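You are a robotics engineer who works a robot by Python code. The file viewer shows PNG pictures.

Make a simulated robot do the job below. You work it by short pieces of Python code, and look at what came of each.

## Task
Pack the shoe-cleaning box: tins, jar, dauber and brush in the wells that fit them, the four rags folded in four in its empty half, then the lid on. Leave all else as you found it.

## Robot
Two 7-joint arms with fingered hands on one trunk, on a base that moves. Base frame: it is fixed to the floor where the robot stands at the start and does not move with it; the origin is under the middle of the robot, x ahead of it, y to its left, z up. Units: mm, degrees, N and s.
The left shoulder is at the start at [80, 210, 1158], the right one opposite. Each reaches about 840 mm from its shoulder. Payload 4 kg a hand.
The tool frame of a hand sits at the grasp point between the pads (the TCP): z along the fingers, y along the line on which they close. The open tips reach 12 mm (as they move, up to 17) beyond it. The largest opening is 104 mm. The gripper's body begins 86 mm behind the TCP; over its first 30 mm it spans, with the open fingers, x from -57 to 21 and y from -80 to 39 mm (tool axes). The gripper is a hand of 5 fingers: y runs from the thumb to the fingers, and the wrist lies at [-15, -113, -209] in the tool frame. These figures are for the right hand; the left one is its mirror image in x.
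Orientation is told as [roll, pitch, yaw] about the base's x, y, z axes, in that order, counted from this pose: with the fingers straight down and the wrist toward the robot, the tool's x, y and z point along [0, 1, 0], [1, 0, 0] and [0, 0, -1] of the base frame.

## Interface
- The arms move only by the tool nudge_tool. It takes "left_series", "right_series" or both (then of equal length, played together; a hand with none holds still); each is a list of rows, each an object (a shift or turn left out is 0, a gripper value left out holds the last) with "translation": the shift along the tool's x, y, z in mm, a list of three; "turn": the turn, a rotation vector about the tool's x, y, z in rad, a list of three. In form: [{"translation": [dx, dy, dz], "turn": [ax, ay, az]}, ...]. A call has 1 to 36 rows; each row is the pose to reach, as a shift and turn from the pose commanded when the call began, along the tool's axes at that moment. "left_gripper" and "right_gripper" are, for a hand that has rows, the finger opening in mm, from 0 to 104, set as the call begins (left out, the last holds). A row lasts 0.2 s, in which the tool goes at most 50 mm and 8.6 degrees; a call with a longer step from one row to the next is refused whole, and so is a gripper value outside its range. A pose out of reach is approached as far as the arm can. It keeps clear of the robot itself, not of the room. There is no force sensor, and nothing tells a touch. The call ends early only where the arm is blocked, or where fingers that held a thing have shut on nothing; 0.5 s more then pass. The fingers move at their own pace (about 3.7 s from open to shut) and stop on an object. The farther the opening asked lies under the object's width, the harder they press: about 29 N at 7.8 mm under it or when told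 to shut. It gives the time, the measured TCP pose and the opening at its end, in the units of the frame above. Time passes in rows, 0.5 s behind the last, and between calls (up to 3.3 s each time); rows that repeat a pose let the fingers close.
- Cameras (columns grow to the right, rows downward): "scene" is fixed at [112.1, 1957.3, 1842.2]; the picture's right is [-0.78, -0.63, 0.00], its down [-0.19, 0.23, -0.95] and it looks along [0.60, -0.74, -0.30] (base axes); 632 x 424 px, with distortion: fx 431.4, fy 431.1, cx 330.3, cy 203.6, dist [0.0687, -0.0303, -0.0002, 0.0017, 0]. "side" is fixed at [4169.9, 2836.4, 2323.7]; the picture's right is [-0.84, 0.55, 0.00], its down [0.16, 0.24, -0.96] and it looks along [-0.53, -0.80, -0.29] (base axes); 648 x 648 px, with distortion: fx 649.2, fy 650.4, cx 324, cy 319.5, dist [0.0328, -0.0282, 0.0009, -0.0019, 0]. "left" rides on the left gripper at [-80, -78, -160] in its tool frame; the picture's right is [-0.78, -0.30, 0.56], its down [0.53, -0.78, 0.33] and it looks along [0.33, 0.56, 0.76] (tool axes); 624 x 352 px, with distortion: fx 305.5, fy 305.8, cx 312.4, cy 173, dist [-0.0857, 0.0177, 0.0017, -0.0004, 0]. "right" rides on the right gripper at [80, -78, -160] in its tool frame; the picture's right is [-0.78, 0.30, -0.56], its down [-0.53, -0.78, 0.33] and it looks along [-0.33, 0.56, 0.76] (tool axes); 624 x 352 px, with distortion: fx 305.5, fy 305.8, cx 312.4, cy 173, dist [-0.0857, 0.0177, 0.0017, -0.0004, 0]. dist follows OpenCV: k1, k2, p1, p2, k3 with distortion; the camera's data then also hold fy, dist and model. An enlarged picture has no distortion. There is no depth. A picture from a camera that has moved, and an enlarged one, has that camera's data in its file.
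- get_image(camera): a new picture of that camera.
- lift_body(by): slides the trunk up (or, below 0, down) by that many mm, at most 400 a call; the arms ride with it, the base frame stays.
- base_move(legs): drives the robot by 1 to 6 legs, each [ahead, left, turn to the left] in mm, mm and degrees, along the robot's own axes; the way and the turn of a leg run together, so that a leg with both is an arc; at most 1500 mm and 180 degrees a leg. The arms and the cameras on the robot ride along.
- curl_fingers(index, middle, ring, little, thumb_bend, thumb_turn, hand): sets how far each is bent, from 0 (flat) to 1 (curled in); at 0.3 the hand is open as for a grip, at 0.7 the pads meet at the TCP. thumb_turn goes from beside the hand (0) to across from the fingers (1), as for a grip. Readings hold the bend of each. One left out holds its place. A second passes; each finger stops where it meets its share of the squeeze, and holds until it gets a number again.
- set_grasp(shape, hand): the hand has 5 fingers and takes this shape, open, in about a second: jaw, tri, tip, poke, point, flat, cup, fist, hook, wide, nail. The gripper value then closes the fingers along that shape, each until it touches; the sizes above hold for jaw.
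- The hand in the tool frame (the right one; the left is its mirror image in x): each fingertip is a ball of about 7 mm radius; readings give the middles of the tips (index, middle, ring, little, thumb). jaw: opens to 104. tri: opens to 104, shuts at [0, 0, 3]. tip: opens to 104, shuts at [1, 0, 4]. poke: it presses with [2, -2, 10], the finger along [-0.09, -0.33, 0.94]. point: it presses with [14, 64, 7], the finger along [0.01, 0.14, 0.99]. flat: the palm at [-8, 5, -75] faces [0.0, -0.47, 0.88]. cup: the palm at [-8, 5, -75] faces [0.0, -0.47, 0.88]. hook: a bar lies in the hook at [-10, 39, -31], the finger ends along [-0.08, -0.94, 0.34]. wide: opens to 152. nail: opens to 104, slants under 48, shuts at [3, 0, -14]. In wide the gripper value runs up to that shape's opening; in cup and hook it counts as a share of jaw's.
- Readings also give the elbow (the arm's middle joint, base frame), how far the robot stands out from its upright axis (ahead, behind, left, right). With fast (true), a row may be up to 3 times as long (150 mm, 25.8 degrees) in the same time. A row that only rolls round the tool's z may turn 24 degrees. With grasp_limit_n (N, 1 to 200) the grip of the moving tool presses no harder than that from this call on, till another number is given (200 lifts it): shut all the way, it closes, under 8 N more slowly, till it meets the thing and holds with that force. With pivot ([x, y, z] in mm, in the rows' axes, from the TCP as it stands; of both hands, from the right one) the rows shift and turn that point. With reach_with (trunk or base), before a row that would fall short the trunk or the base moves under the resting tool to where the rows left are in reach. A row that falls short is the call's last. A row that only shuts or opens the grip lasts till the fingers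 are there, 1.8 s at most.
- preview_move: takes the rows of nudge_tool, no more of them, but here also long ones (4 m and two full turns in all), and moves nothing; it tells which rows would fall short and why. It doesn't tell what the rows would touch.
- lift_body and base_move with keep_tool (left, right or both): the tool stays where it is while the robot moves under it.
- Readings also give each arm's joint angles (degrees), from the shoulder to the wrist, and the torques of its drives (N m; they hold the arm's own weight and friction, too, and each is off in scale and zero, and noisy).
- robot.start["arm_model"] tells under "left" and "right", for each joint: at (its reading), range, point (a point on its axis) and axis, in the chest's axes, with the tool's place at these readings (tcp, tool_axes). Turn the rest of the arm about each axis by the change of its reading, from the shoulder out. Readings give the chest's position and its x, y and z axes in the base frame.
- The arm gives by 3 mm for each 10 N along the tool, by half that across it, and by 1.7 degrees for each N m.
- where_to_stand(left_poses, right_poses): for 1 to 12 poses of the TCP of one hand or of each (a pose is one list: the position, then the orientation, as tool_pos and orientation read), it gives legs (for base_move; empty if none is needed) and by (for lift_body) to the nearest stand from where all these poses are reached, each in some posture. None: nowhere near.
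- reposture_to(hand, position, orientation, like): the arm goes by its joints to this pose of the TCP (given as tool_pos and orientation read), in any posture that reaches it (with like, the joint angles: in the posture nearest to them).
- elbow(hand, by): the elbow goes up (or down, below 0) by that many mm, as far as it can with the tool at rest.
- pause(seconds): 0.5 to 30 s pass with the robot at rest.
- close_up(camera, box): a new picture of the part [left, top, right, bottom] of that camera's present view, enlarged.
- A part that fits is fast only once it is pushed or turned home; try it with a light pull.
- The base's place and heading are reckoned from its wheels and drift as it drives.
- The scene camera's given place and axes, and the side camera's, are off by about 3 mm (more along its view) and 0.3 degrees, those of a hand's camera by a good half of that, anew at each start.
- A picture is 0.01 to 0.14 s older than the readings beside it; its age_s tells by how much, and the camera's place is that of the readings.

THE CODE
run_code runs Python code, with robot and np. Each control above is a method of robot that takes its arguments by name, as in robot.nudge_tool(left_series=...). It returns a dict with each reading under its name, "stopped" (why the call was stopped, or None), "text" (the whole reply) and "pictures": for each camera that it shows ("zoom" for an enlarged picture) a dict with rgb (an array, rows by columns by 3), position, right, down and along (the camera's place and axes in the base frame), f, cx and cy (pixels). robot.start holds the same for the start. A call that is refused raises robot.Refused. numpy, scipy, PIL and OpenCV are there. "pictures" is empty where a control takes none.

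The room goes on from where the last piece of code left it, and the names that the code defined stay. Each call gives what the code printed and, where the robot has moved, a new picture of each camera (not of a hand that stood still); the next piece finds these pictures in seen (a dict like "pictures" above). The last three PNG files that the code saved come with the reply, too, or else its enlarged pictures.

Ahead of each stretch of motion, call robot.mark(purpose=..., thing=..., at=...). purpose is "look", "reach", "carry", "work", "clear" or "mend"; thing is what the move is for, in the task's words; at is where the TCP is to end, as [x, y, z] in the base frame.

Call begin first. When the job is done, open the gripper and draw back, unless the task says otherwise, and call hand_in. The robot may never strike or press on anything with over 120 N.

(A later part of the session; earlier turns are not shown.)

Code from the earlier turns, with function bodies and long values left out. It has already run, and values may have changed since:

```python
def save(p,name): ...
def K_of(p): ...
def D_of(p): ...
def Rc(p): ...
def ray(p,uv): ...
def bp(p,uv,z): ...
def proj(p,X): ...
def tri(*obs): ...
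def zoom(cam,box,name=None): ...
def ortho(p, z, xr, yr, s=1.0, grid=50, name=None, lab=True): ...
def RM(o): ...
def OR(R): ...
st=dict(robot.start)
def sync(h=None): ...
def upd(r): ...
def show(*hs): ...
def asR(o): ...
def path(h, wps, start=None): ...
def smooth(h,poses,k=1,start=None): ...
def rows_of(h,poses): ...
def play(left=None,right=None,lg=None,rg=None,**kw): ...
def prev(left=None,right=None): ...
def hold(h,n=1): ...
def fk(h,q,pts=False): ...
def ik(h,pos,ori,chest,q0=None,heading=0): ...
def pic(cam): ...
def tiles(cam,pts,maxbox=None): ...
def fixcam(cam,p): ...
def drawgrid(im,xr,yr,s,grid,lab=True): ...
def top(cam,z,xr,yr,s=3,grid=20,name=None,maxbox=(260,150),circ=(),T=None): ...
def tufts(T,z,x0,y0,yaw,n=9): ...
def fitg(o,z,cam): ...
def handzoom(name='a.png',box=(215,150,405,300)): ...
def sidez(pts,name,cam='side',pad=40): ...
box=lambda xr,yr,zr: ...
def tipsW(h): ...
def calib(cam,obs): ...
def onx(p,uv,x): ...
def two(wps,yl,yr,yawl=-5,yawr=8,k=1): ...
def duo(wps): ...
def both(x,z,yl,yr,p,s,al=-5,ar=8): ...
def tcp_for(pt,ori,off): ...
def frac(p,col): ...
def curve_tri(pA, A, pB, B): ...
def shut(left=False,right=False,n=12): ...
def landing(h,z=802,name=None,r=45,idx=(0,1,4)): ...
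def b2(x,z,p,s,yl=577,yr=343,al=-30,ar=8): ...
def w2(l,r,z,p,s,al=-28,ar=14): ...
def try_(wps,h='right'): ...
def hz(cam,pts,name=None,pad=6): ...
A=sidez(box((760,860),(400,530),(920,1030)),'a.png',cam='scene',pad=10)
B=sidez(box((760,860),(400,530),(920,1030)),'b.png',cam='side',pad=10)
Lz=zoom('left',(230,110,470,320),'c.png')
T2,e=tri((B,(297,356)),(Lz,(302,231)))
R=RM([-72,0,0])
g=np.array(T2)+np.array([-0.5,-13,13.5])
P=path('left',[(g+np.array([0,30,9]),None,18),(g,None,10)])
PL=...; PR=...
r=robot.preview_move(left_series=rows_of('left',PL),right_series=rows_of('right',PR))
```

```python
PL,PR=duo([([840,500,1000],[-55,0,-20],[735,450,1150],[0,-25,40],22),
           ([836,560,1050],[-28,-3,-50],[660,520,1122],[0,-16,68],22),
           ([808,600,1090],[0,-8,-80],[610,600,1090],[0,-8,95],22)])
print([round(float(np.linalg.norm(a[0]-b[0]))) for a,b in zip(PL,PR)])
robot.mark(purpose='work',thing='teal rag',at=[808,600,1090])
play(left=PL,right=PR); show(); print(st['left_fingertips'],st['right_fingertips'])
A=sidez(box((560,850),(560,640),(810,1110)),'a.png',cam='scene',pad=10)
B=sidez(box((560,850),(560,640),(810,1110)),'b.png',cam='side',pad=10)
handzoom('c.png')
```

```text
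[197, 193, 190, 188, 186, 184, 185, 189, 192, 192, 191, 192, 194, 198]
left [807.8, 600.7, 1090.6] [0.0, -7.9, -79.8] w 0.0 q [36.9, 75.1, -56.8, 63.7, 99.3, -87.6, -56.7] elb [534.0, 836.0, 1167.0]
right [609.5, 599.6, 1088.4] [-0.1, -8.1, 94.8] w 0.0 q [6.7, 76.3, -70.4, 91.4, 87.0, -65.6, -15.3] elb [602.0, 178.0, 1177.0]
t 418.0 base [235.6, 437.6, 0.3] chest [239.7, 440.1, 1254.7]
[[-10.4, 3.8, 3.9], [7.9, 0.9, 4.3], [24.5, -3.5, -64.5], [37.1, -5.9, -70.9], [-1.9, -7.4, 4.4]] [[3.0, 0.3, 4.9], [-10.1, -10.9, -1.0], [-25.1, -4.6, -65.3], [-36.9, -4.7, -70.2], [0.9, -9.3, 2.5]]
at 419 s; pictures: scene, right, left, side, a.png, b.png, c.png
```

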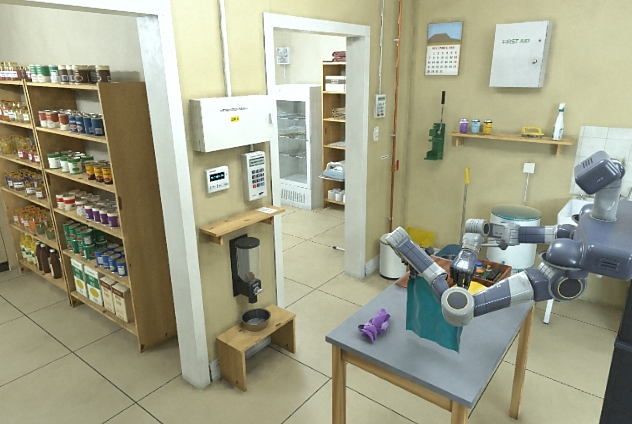

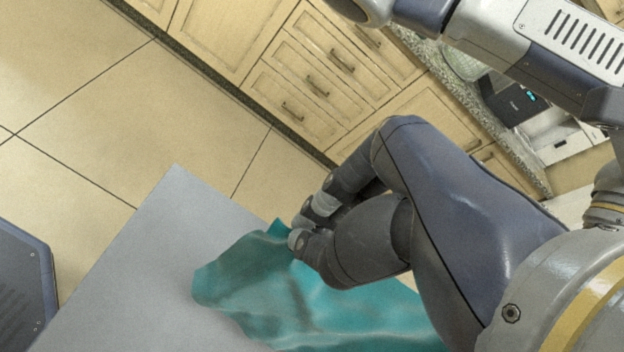

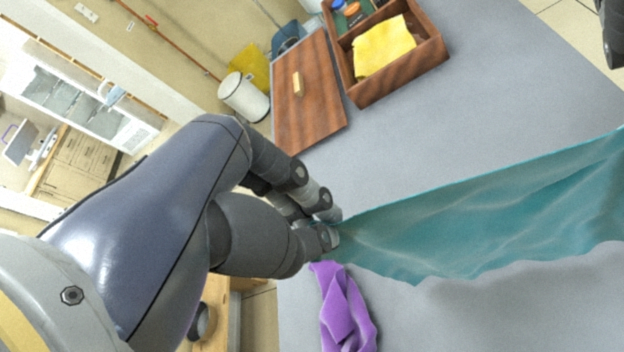

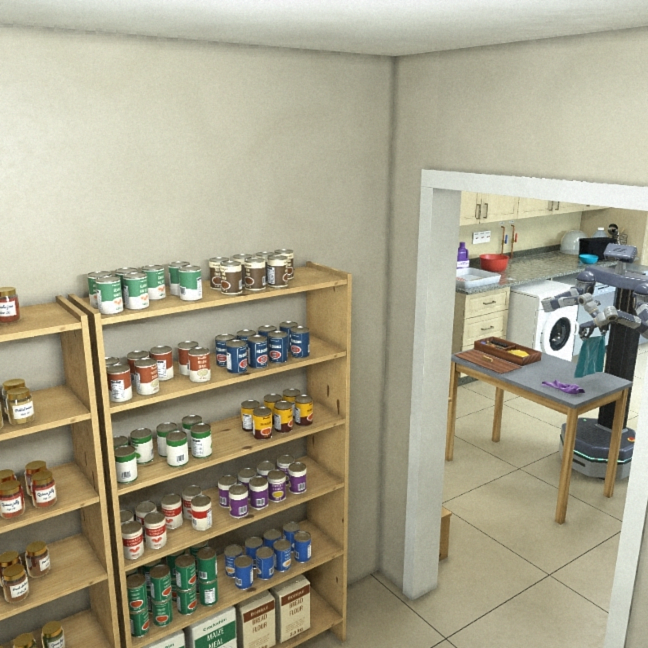

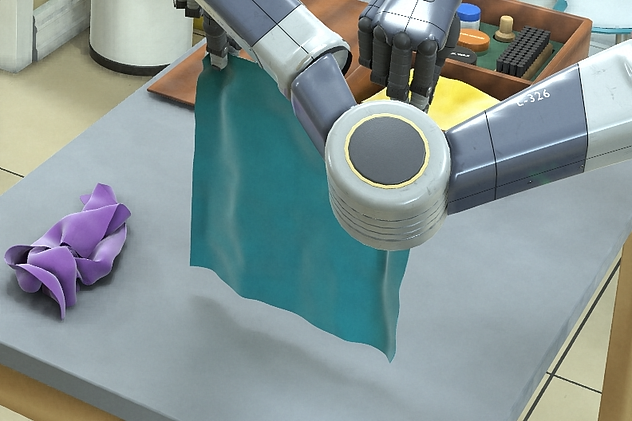

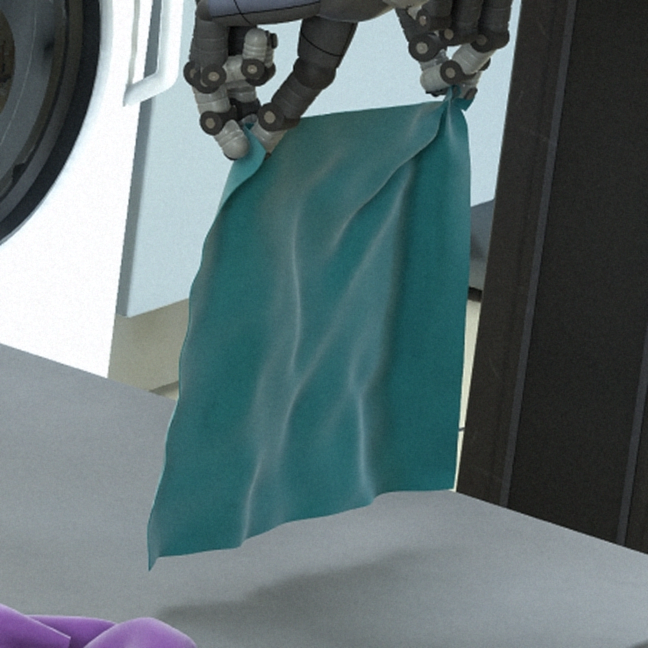

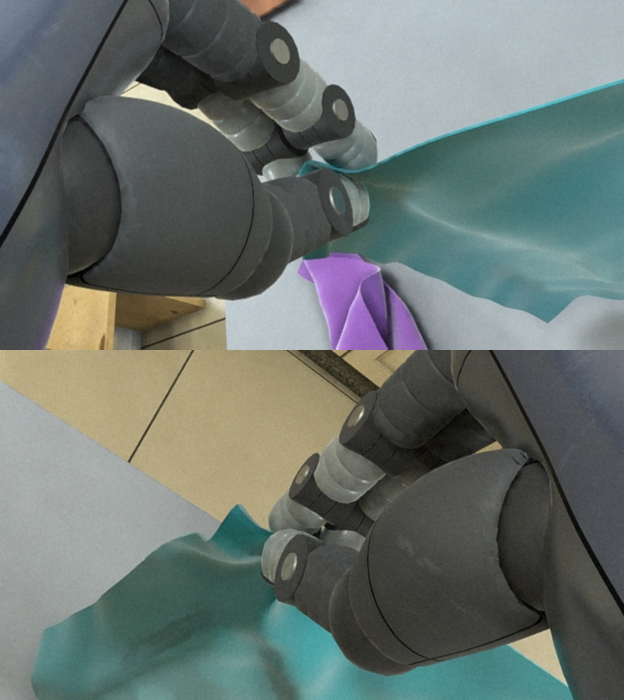

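```python
print(tri((A,(190,265)),(B,(150,571))),tri((A,(390,362)),(B,(455,490))))
print(tri((A,(203,62)),(B,(246,124))))
```

```text
(array([834.7, 590.2, 831. ]), [0.5, 0.5]) (array([600.1, 626. , 842.2]), [0.7, 0.7])
(array([ 819. ,  612.8, 1093.2]), [11.4, 11.4])
at 419 s; pictures: none, as the robot has not moved
```

```python
def w3(y,z,s,pl=-5,pr=-5,xl=808,xr=610,dy=0): return ([xl,y,z],[0,pl,-80],[xr,y+dy,z],[0,pr,95],s)
PL,PR=duo([w3(598,1062,14,-8,-8),w3(575,1030,20),w3(505,968,31),w3(420,910,30),w3(352,884,24)])
r=robot.preview_move(left_series=rows_of('left',PL),right_series=rows_of('right',PR)); print(r['text'][:100])
robot.mark(purpose='work',thing='teal rag',at=[808,565,820])
if r['text'].startswith('every row'):
    play(left=PL,right=PR); show(); print(st['right_fingertips'])
    im=top('scene',802,(540,880),(330,650),s=2,grid=20,name='a.png')
    b=sidez(box((570,860),(330,620),(800,900)),'b.png',cam='side')
    im=top('right',802,(540,880),(330,650),s=2,grid=20,name='c.png')
```

```text
every row is in reach
left fingertips at the last pose, as now bent (base frame): [[800.0, 346.0, 88
left [808.5, 350.1, 884.8] [-0.1, -5.1, -79.8] w 0.0 q [2.8, 60.9, -67.0, 45.5, 86.8, -55.1, -53.8] elb [572.0, 682.0, 1102.0]
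right [610.5, 349.6, 881.9] [-0.2, -5.1, 95.0] w 0.0 q [60.6, 52.5, -97.9, 98.5, 88.0, -65.6, -62.3] elb [418.0, 11.0, 1075.0]
t 423.2 base [235.6, 437.6, 0.3] chest [239.3, 437.6, 1255.3]
[[2.8, 3.0, 4.0], [-10.1, -10.9, -1.0], [-25.1, -4.6, -65.3], [-36.9, -4.7, -70.2], [1.4, -8.2, 1.0]]
at 425 s; pictures: scene, right, left, side, a.png, b.png, c.png
```

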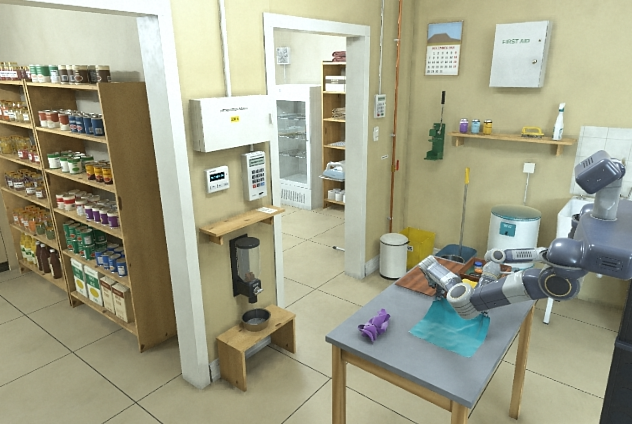

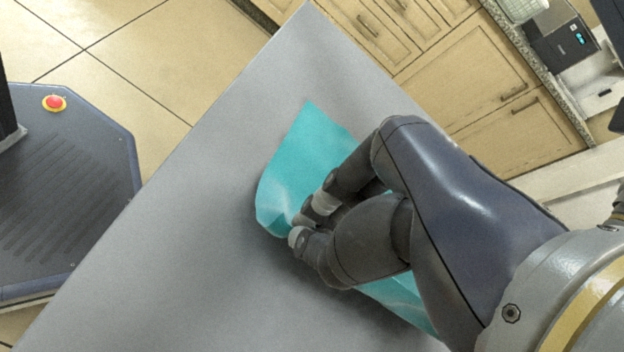

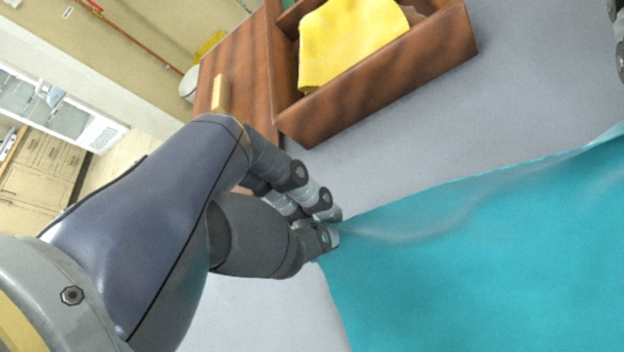

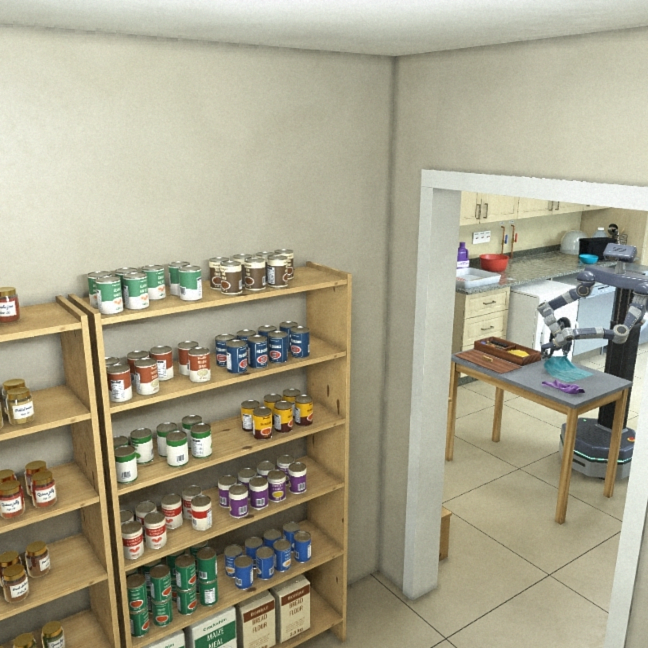

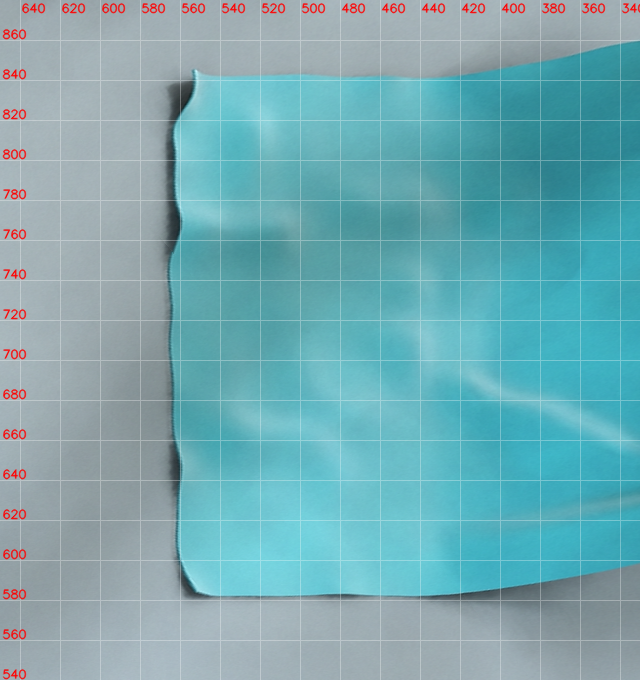

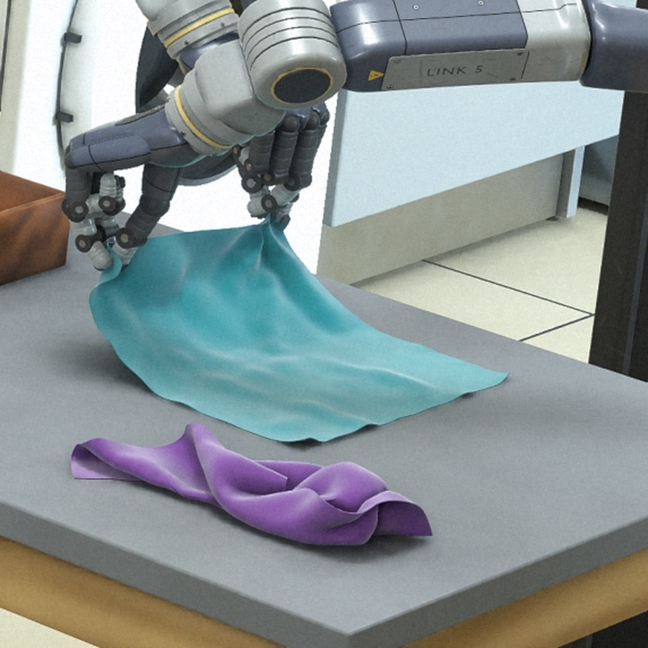

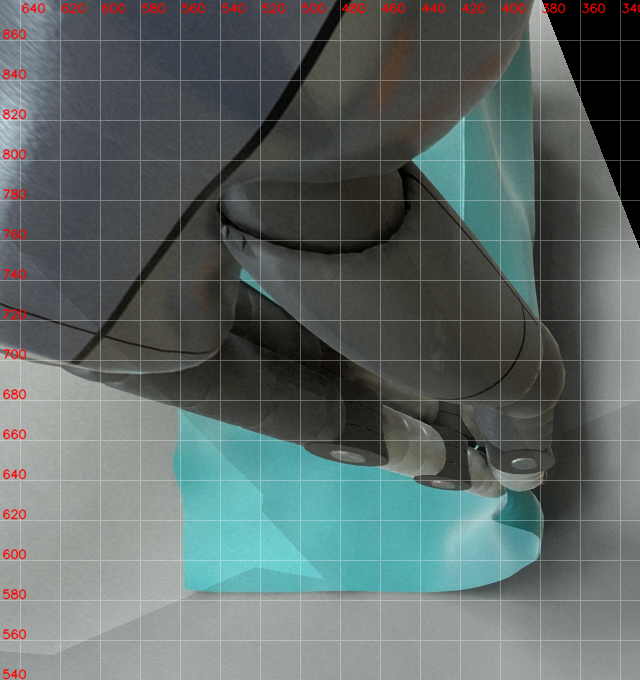

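```python
def w4(y,z,s,pl,pr,dx): return ([808+dx,y,z],[0,pl,-83],[610+dx,y+3,z],[0,pr,93],s)
PL,PR=duo([w4(390,907,24,-8,-3,4),w4(433,917,24,-12,0,8),w4(480,903,24,-16,3,12),w4(518,872,22,-20,6,15),w4(537,845,17,-22,8,15)])
r=robot.preview_move(left_series=rows_of('left',PL),right_series=rows_of('right',PR)); print(r['text'][:100])
if r['text'].startswith('every row'):
    play(left=PL,right=PR); show(); print(st['right_fingertips'])
    im=top('scene',802,(540,880),(380,620),s=2,grid=20,name='a.png')
    b=sidez(box((570,860),(400,600),(800,870)),'b.png',cam='side')
    il=top('left',802,(560,880),(400,600),s=2,grid=20); ir=top('right',802,(560,880),(400,600),s=2,grid=20); save(np.hstack([il,ir]),'c.png')
```

```text
every row is in reach
left fingertips at the last pose, as now bent (base frame): [[815.0, 530.0, 84
left [823.6, 536.7, 845.4] [-0.1, -22.3, -82.6] w 0.0 q [22.6, 52.0, -53.0, 32.8, 102.5, -72.9, -97.8] elb [520.0, 753.0, 1061.0]
right [625.0, 539.7, 843.0] [-0.1, 8.0, 93.0] w 0.0 q [9.9, 56.3, -90.0, 78.8, 69.0, -57.2, -26.3] elb [559.0, 168.0, 1089.0]
t 430.9 base [235.6, 437.6, 0.3] chest [239.7, 440.1, 1255.2]
[[2.5, 4.7, 3.8], [-10.1, -10.9, -1.0], [-25.1, -4.6, -65.3], [-36.9, -4.7, -70.2], [2.4, -7.5, 0.7]]
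at 432 s; pictures: scene, right, left, side, a.png, b.png, c.png
```

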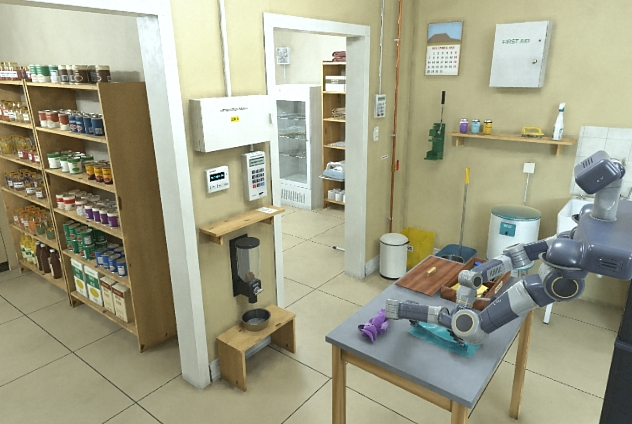

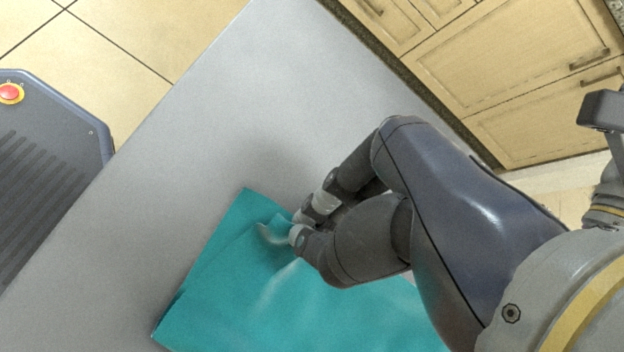

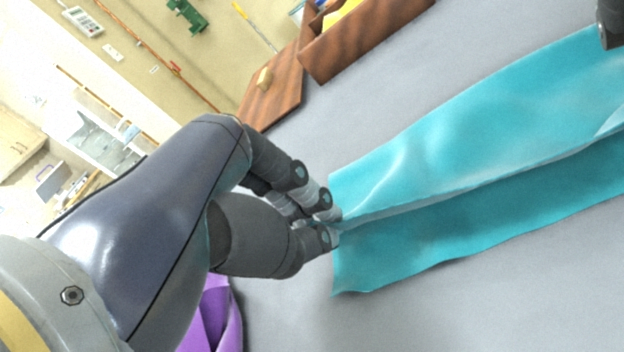

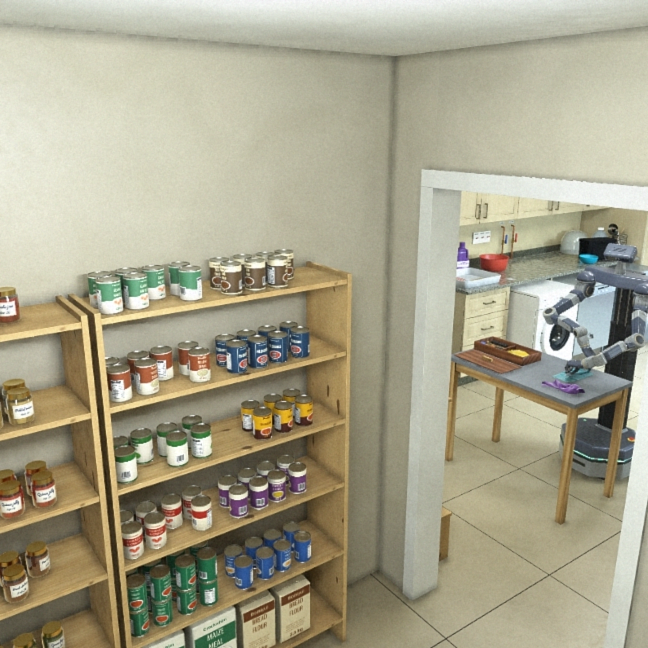

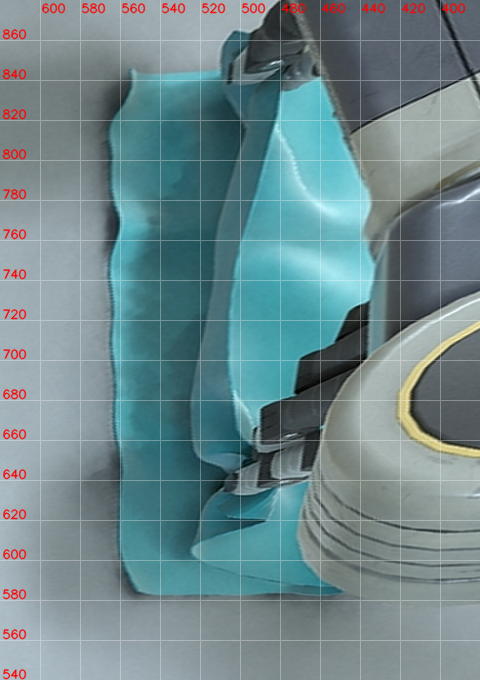

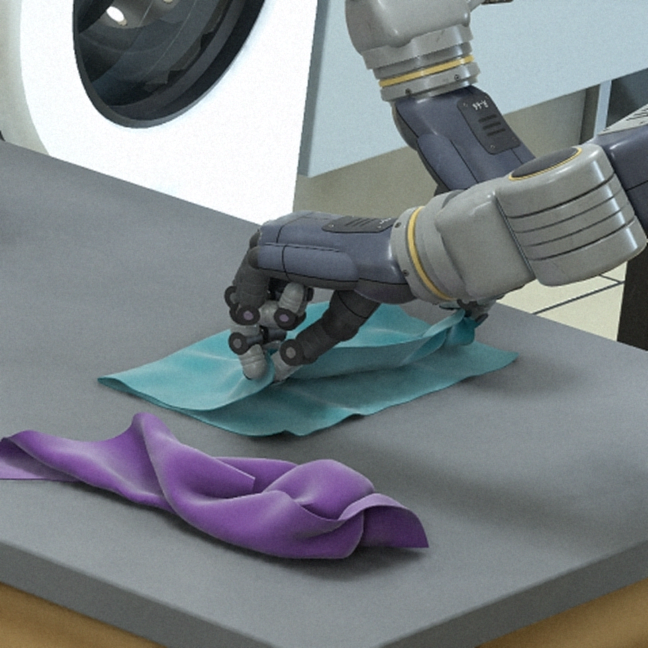

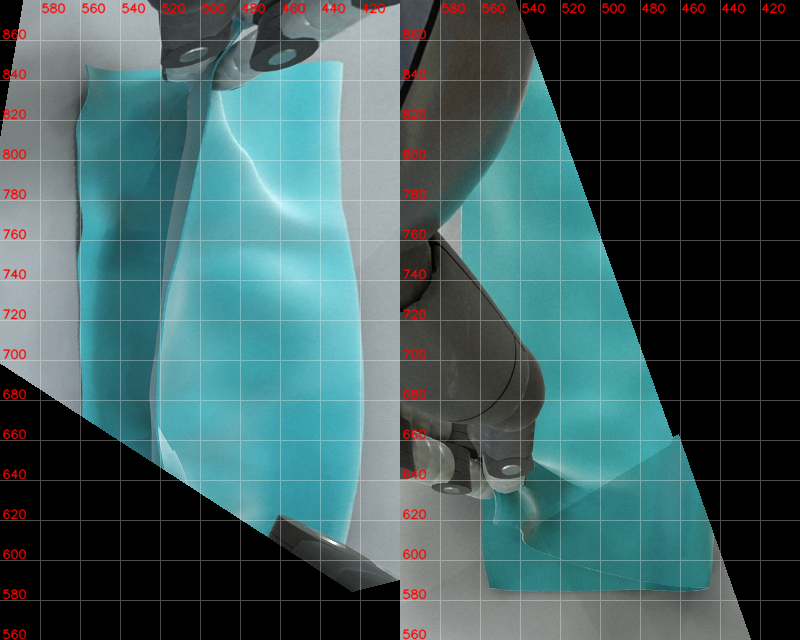

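```python
PL,PR=duo([([823,544,822],[0,-22,-83],[625,546,821],[0,8,93],9)])
play(left=PL,right=PR); show()
robot.mark(purpose='clear',thing='teal rag',at=[800,600,900])
play(left=hold('left',1),right=hold('right',1),lg=28,rg=28); show()
PL=path('left',[([823,548,855],None,17),([810,590,900],[0,-15,-65],28)]); PR=path('right',[([625,546,855],None,17),([630,525,895],[0,0,70],24)])
play(left=PL,right=PR); show()
im=top('scene',803,(540,880),(380,620),s=2,grid=20,name='a.png')
b=sidez(box((570,860),(400,600),(800,850)),'b.png',cam='side')
il=top('left',803,(560,880),(400,600),s=2,grid=20); ir=top('right',803,(560,880),(400,600),s=2,grid=20); save(np.hstack([il,ir]),'c.png')
```

```text
left [823.6, 543.9, 822.6] [-0.1, -22.2, -82.6] w 0.0 q [20.2, 52.3, -51.2, 25.7, 103.5, -73.5, -103.5] elb [525.0, 744.0, 1062.0]
right [625.4, 545.2, 819.3] [-0.1, 8.0, 93.0] w 0.0 q [8.1, 54.0, -90.2, 74.9, 68.2, -54.6, -28.3] elb [554.0, 176.0, 1079.0]
t 436.8 base [235.6, 437.6, 0.3] chest [239.6, 439.8, 1255.2]
left [823.6, 543.9, 822.6] [-0.1, -22.2, -82.6] w 30.2 q [20.2, 52.3, -51.3, 25.7, 103.4, -73.4, -103.4] elb [525.0, 744.0, 1062.0]
right [625.7, 545.5, 819.0] [-0.1, 8.0, 93.0] w 29.1 q [8.0, 54.0, -90.1, 74.8, 68.2, -54.6, -28.3] elb [554.0, 177.0, 1079.0]
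t 438.1 base [235.6, 437.6, 0.3] chest [239.6, 439.8, 1255.2]
left [810.9, 589.8, 900.2] [-0.2, -15.0, -64.8] w 30.2 q [43.5, 48.6, -63.6, 65.6, 87.6, -63.6, -64.4] elb [461.0, 814.0, 1050.0]
right [630.5, 524.8, 893.4] [-0.1, -0.3, 69.8] w 28.7 q [22.3, 52.2, -90.1, 96.2, 49.8, -56.4, 3.7] elb [529.0, 122.0, 1071.0]
t 439.8 base [235.6, 437.6, 0.3] chest [239.2, 439.5, 1255.3]
at 440 s; pictures: scene, right, left, side, a.png, b.png, c.png
```

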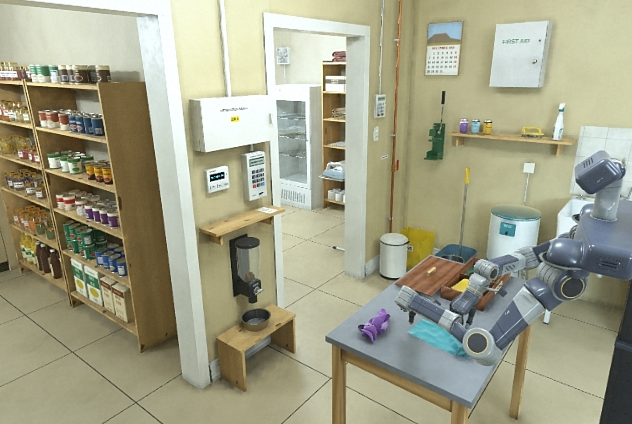

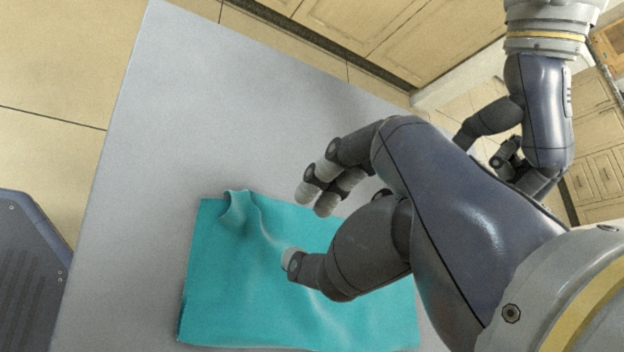

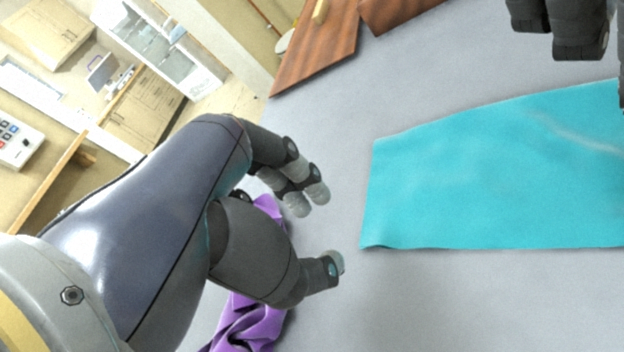

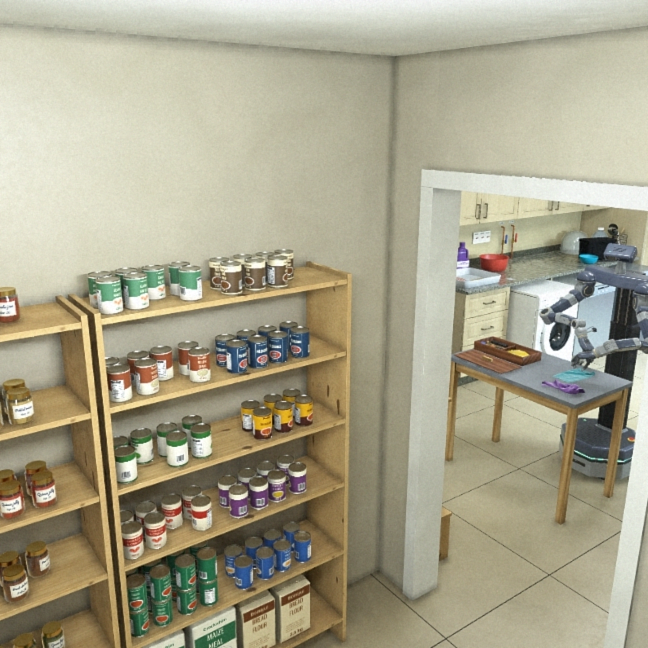

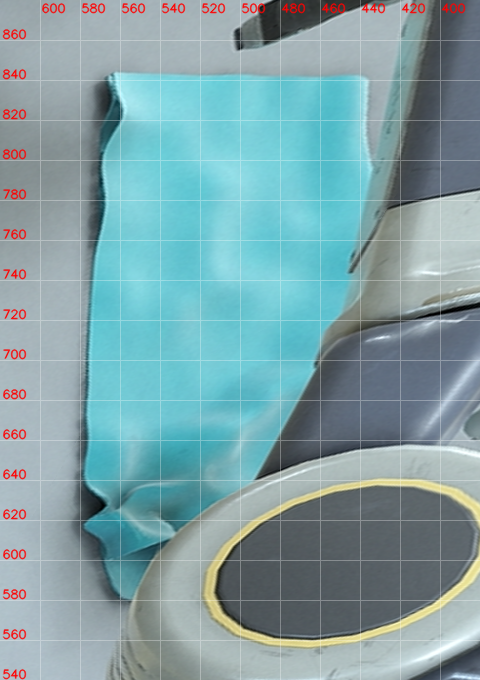

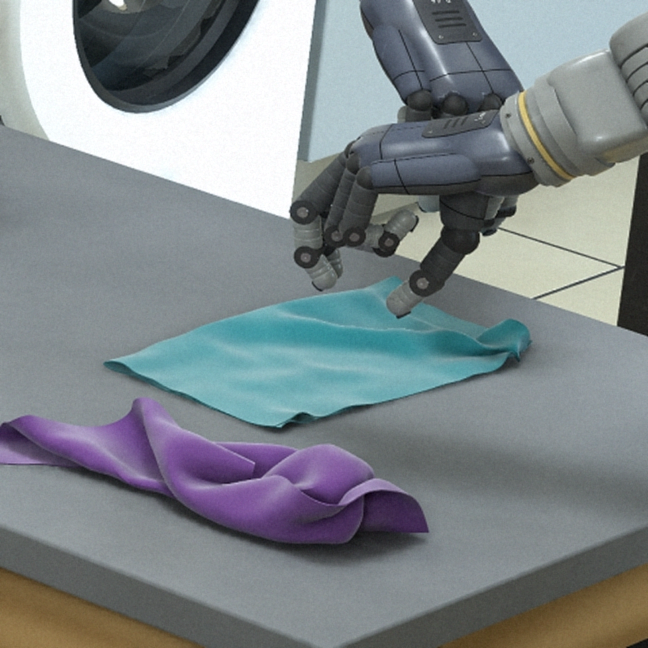

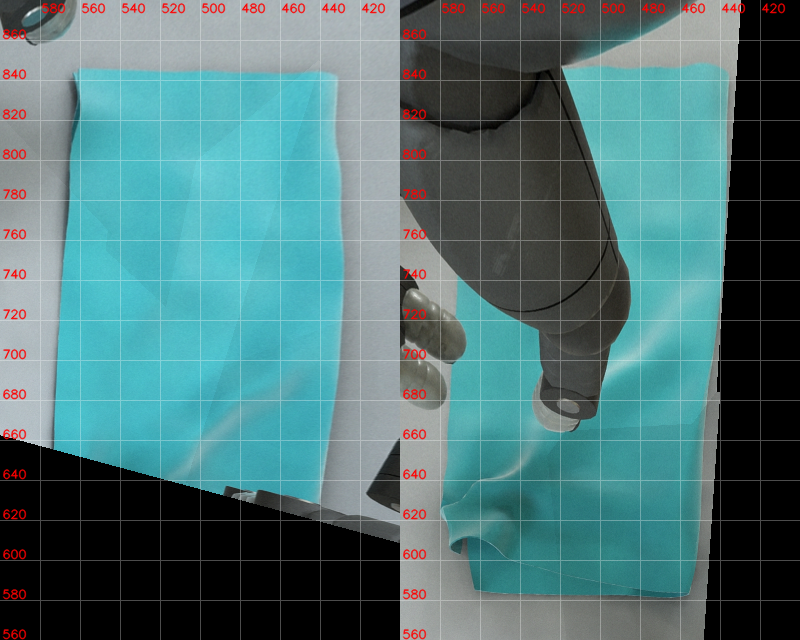

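```python
robot.mark(purpose='reach',thing='teal rag',at=[714,501,812])
PR=smooth('right',path('right',[([680,510,880],[0,-1,30],22),([714,501,832],[0,-0.8,1],18)]))
PL=smooth('left',path('left',[([830,655,940],[0,-15,-25],16)]))
play(left=PL,right=PR,rg=44); show(); print(st['right_fingertips'])
landing('right',z=804,name='a.png',r=80)
```

```text
left [830.4, 655.6, 940.8] [0.0, -15.3, -24.9] w 30.2 q [55.7, 42.1, -66.2, 87.5, 49.7, -52.3, -13.0] elb [409.0, 821.0, 1028.0]
right [713.9, 500.3, 830.2] [0.0, -0.8, 0.7] w 44.1 q [3.8, 39.0, -76.0, 79.8, 1.8, -77.5, 72.4] elb [500.0, 198.0, 1019.0]
t 442.4 base [235.6, 437.6, 0.3] chest [238.8, 440.0, 1255.5]
[[9.4, 28.9, 4.3], [-9.3, 28.9, 4.3], [-25.7, -6.9, -55.1], [-36.2, -8.6, -61.7], [0.1, -29.7, 3.7]]
at 442 s; pictures: scene, right, left, side, a.png
```

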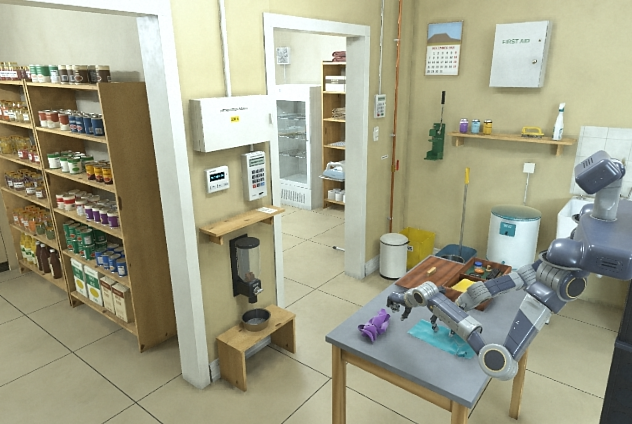

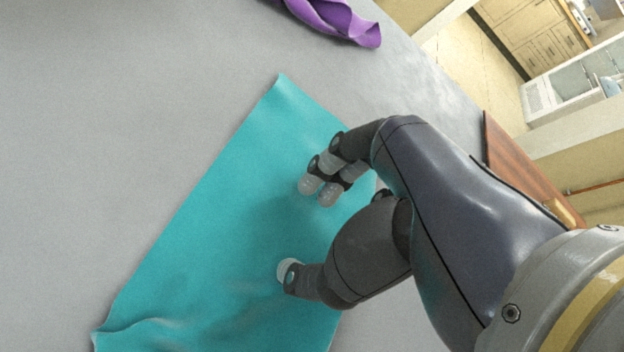

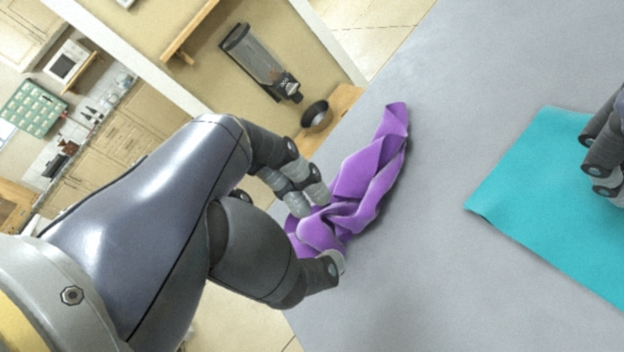

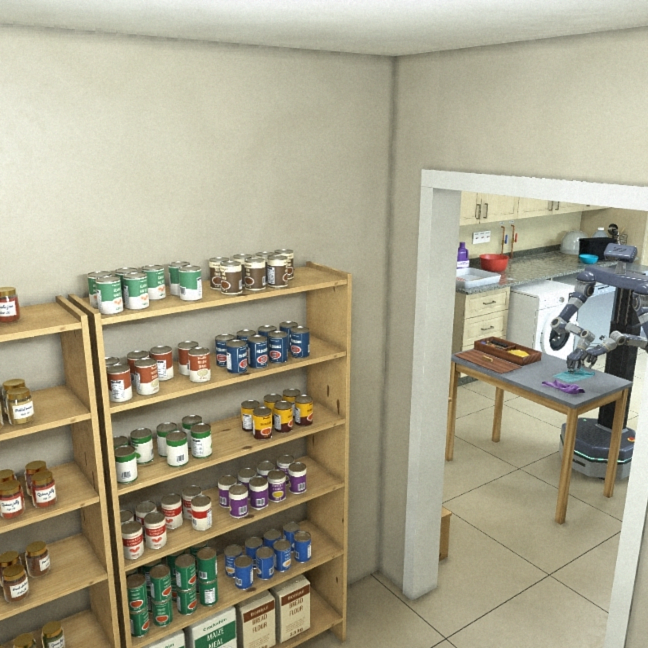

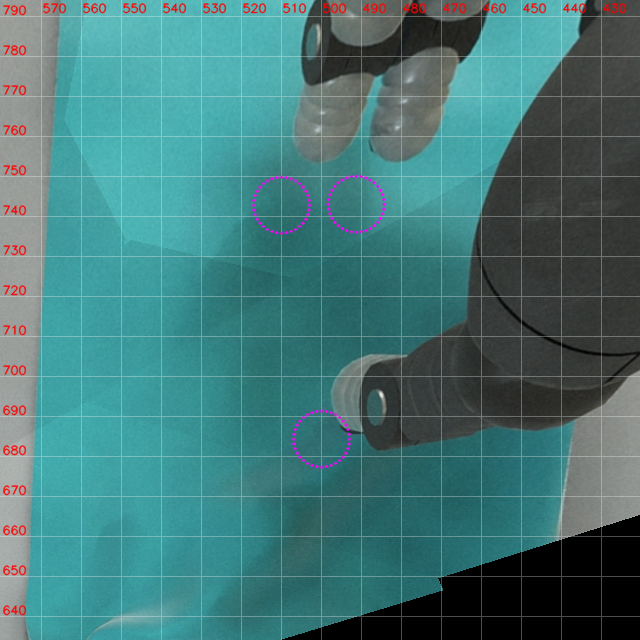

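```python
play(right=path('right',[([714,502.5,816],[0,-0.8,1],16),([714,502.5,807.3],None,9)])); show('right'); print(np.round(tipsW('right'),1)[[0,1,4]])
play(right=hold('right',1),rg=20,grasp_limit_n=25); show('right'); print(np.round(tipsW('right'),1)[[0,1,4]])
a=zoom('right',(150,120,420,345),'a.png')
B=sidez(box((620,810),(430,580),(800,840)),'c.png',cam='side',pad=10)
```

```text
right off by 5.1 [0.5 0.6 5. ]
right [714.5, 503.1, 812.3] [0.2, -0.7, 0.9] w 45.0 q [2.8, 38.0, -75.9, 76.4, 0.9, -74.2, 73.0] elb [496.0, 202.0, 1016.0]
t 443.4 base [235.6, 437.6, 0.3] chest [237.1, 439.8, 1255.8]
[[743.3 513.  808.4]
 [743.6 494.3 808.3]
 [684.6 501.1 808.7]]
right [715.3, 502.4, 810.3] [0.1, -1.3, 0.8] w 16.5 q [3.0, 37.7, -76.3, 76.3, 0.0, -73.9, 73.6] elb [495.0, 201.0, 1015.0]
t 444.5 base [235.7, 437.6, 0.3] chest [237.8, 439.7, 1255.6]
[[726.7 509.5 808.2]
 [725.5 493.7 809.8]
 [711.2 504.1 812.1]]
at 445 s; pictures: scene, right, side, a.png, c.png
```

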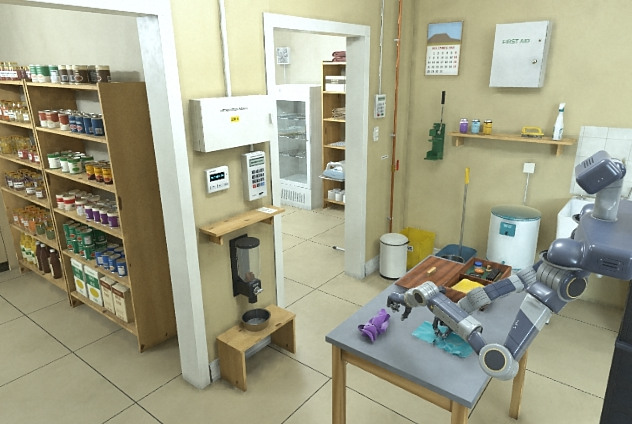

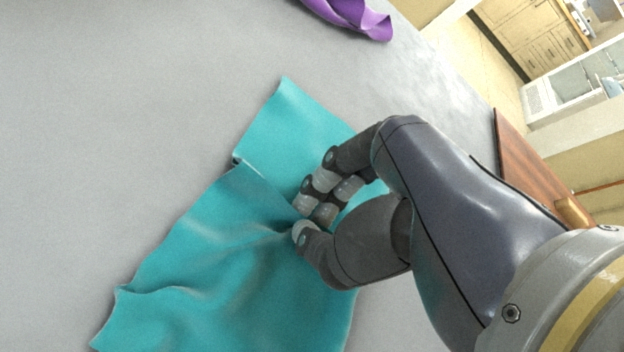

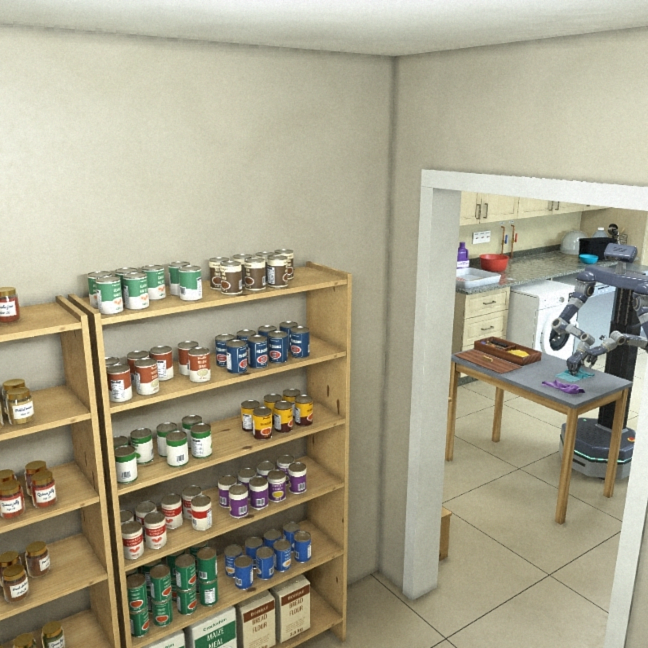

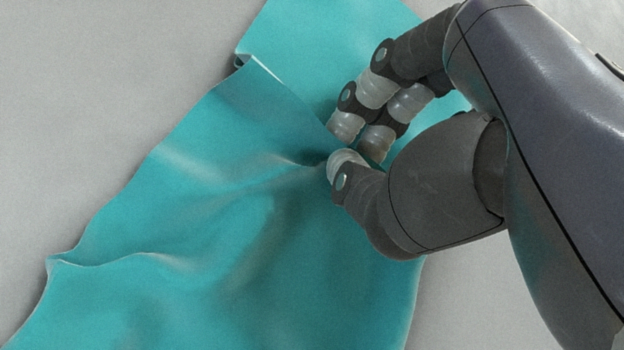

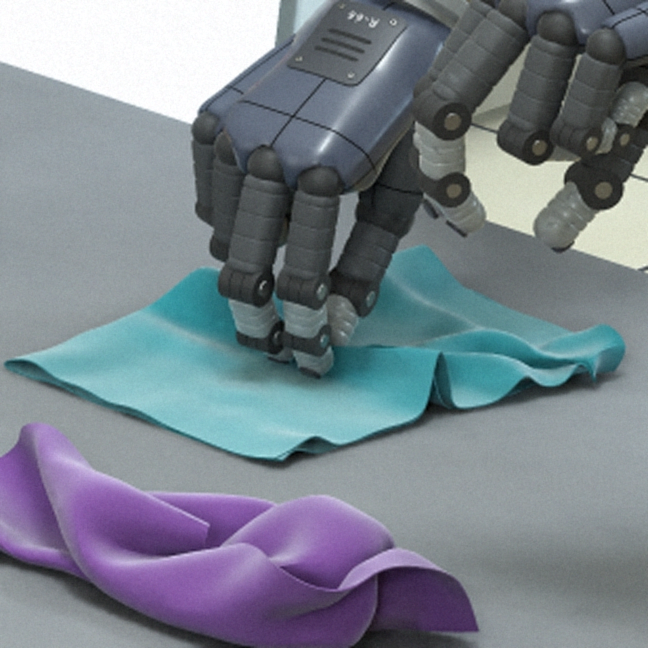

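```python
play(right=hold('right',1),rg=0,grasp_limit_n=14); show('right'); print(st['right_fingertips'])
robot.mark(purpose='work',thing='teal rag',at=[745,400,965])
play(right=smooth('right',path('right',[([714,502,850],[0,-1,1],14),([716,495,950],[0,-2,4],25),([740,420,962],[0,-3,88],12)]))); show('right'); print(st['right_fingertips'])
A=sidez(box((660,820),(360,480),(800,990)),'b.png',cam='scene',pad=10)
B=sidez(box((660,820),(360,480),(800,990)),'c.png',cam='side',pad=10)
C=zoom('right',(150,140,400,345),'a.png')
```

```text
right off by 4.5 [2.2 0.  3.9]
right [716.2, 502.5, 811.2] [0.2, -1.4, 0.8] w 8.7 q [3.0, 37.8, -76.2, 76.4, -0.1, -74.0, 73.6] elb [495.0, 201.0, 1016.0]
t 445.4 base [235.6, 437.6, 0.3] chest [238.1, 439.9, 1255.7]
[[8.3, 8.9, 3.3], [-9.0, 7.4, 2.9], [-25.3, -5.0, -64.8], [-37.2, -6.9, -70.0], [0.3, -6.3, 1.1]]
right [739.9, 419.2, 960.4] [-0.1, -2.9, 87.8] w 3.6 q [28.2, 59.9, -69.5, 77.1, 85.0, -73.3, -49.3] elb [534.0, 93.0, 1099.0]
t 450.0 base [235.6, 437.6, 0.3] chest [239.2, 439.5, 1254.9]
[[8.6, 8.2, 3.9], [-8.9, 7.0, 2.1], [-24.4, -4.0, -64.3], [-37.2, -6.9, -70.0], [2.1, -7.1, 2.3]]
at 451 s; pictures: scene, right, side, b.png, c.png, a.png
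```

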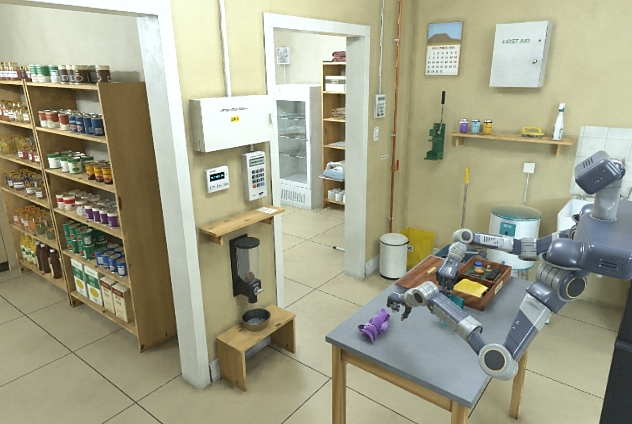

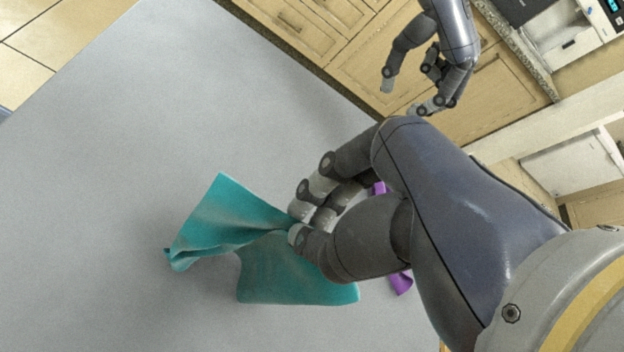

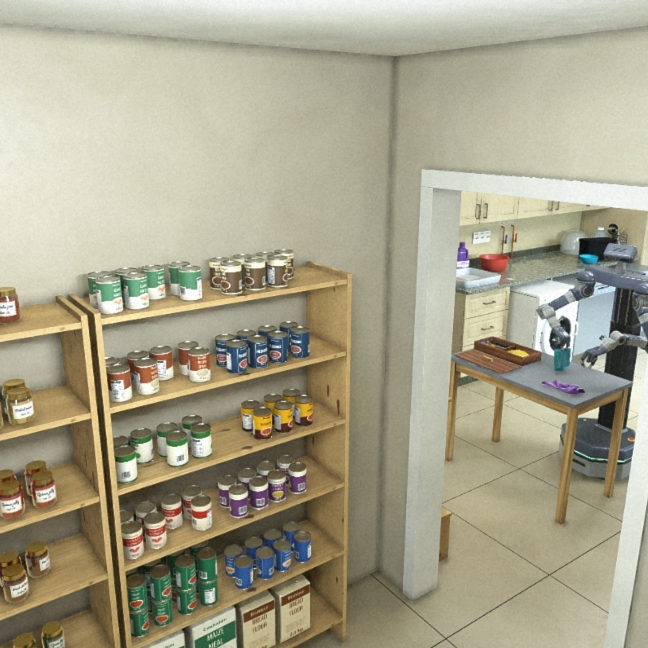

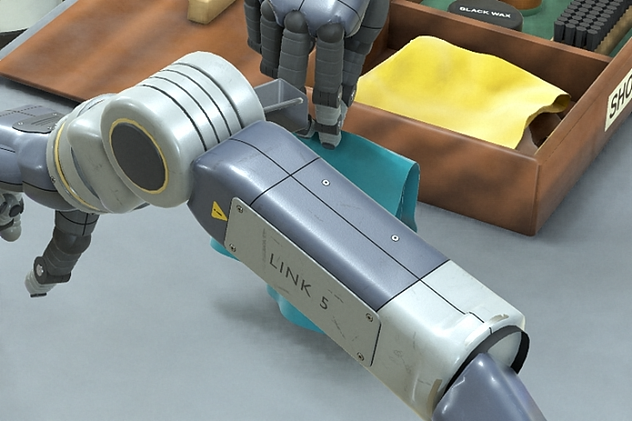

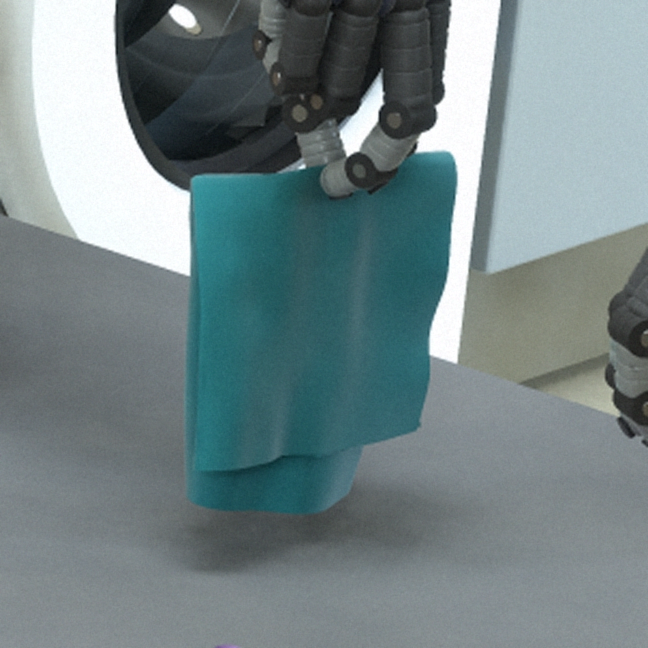

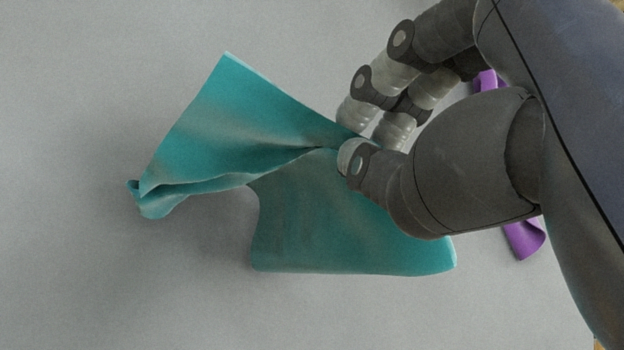

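```python
P=smooth('right',path('right',[([762,290,948],[-4,-3,92],35),([766,200,935],[-8,-5,92],25),([767,130,910],[-10,-7,92],20),([767,85,885],[-11,-8,92],17),([767,60,866],[-12,-8,92],12)]))
robot.mark(purpose='carry',thing='teal rag',at=[767,55,850])
play(right=P); show('right')
A=sidez(box((670,880),(20,220),(800,900)),'a.png',cam='scene',pad=10)
B=top('right',835,(660,880),(0,220),s=3,grid=20,name='b.png')
S=sidez(box((670,880),(0,220),(800,900)),'c.png',cam='side',pad=10)
```

```text
right [766.7, 59.3, 863.9] [-12.0, -7.9, 92.0] w 3.6 q [52.4, 59.9, -60.7, 34.0, 95.3, -90.7, -121.8] elb [459.0, 17.0, 1097.0]
t 455.6 base [235.6, 437.6, 0.3] chest [239.1, 438.4, 1255.4]
at 456 s; pictures: scene, right, side, a.png, b.png, c.png
```

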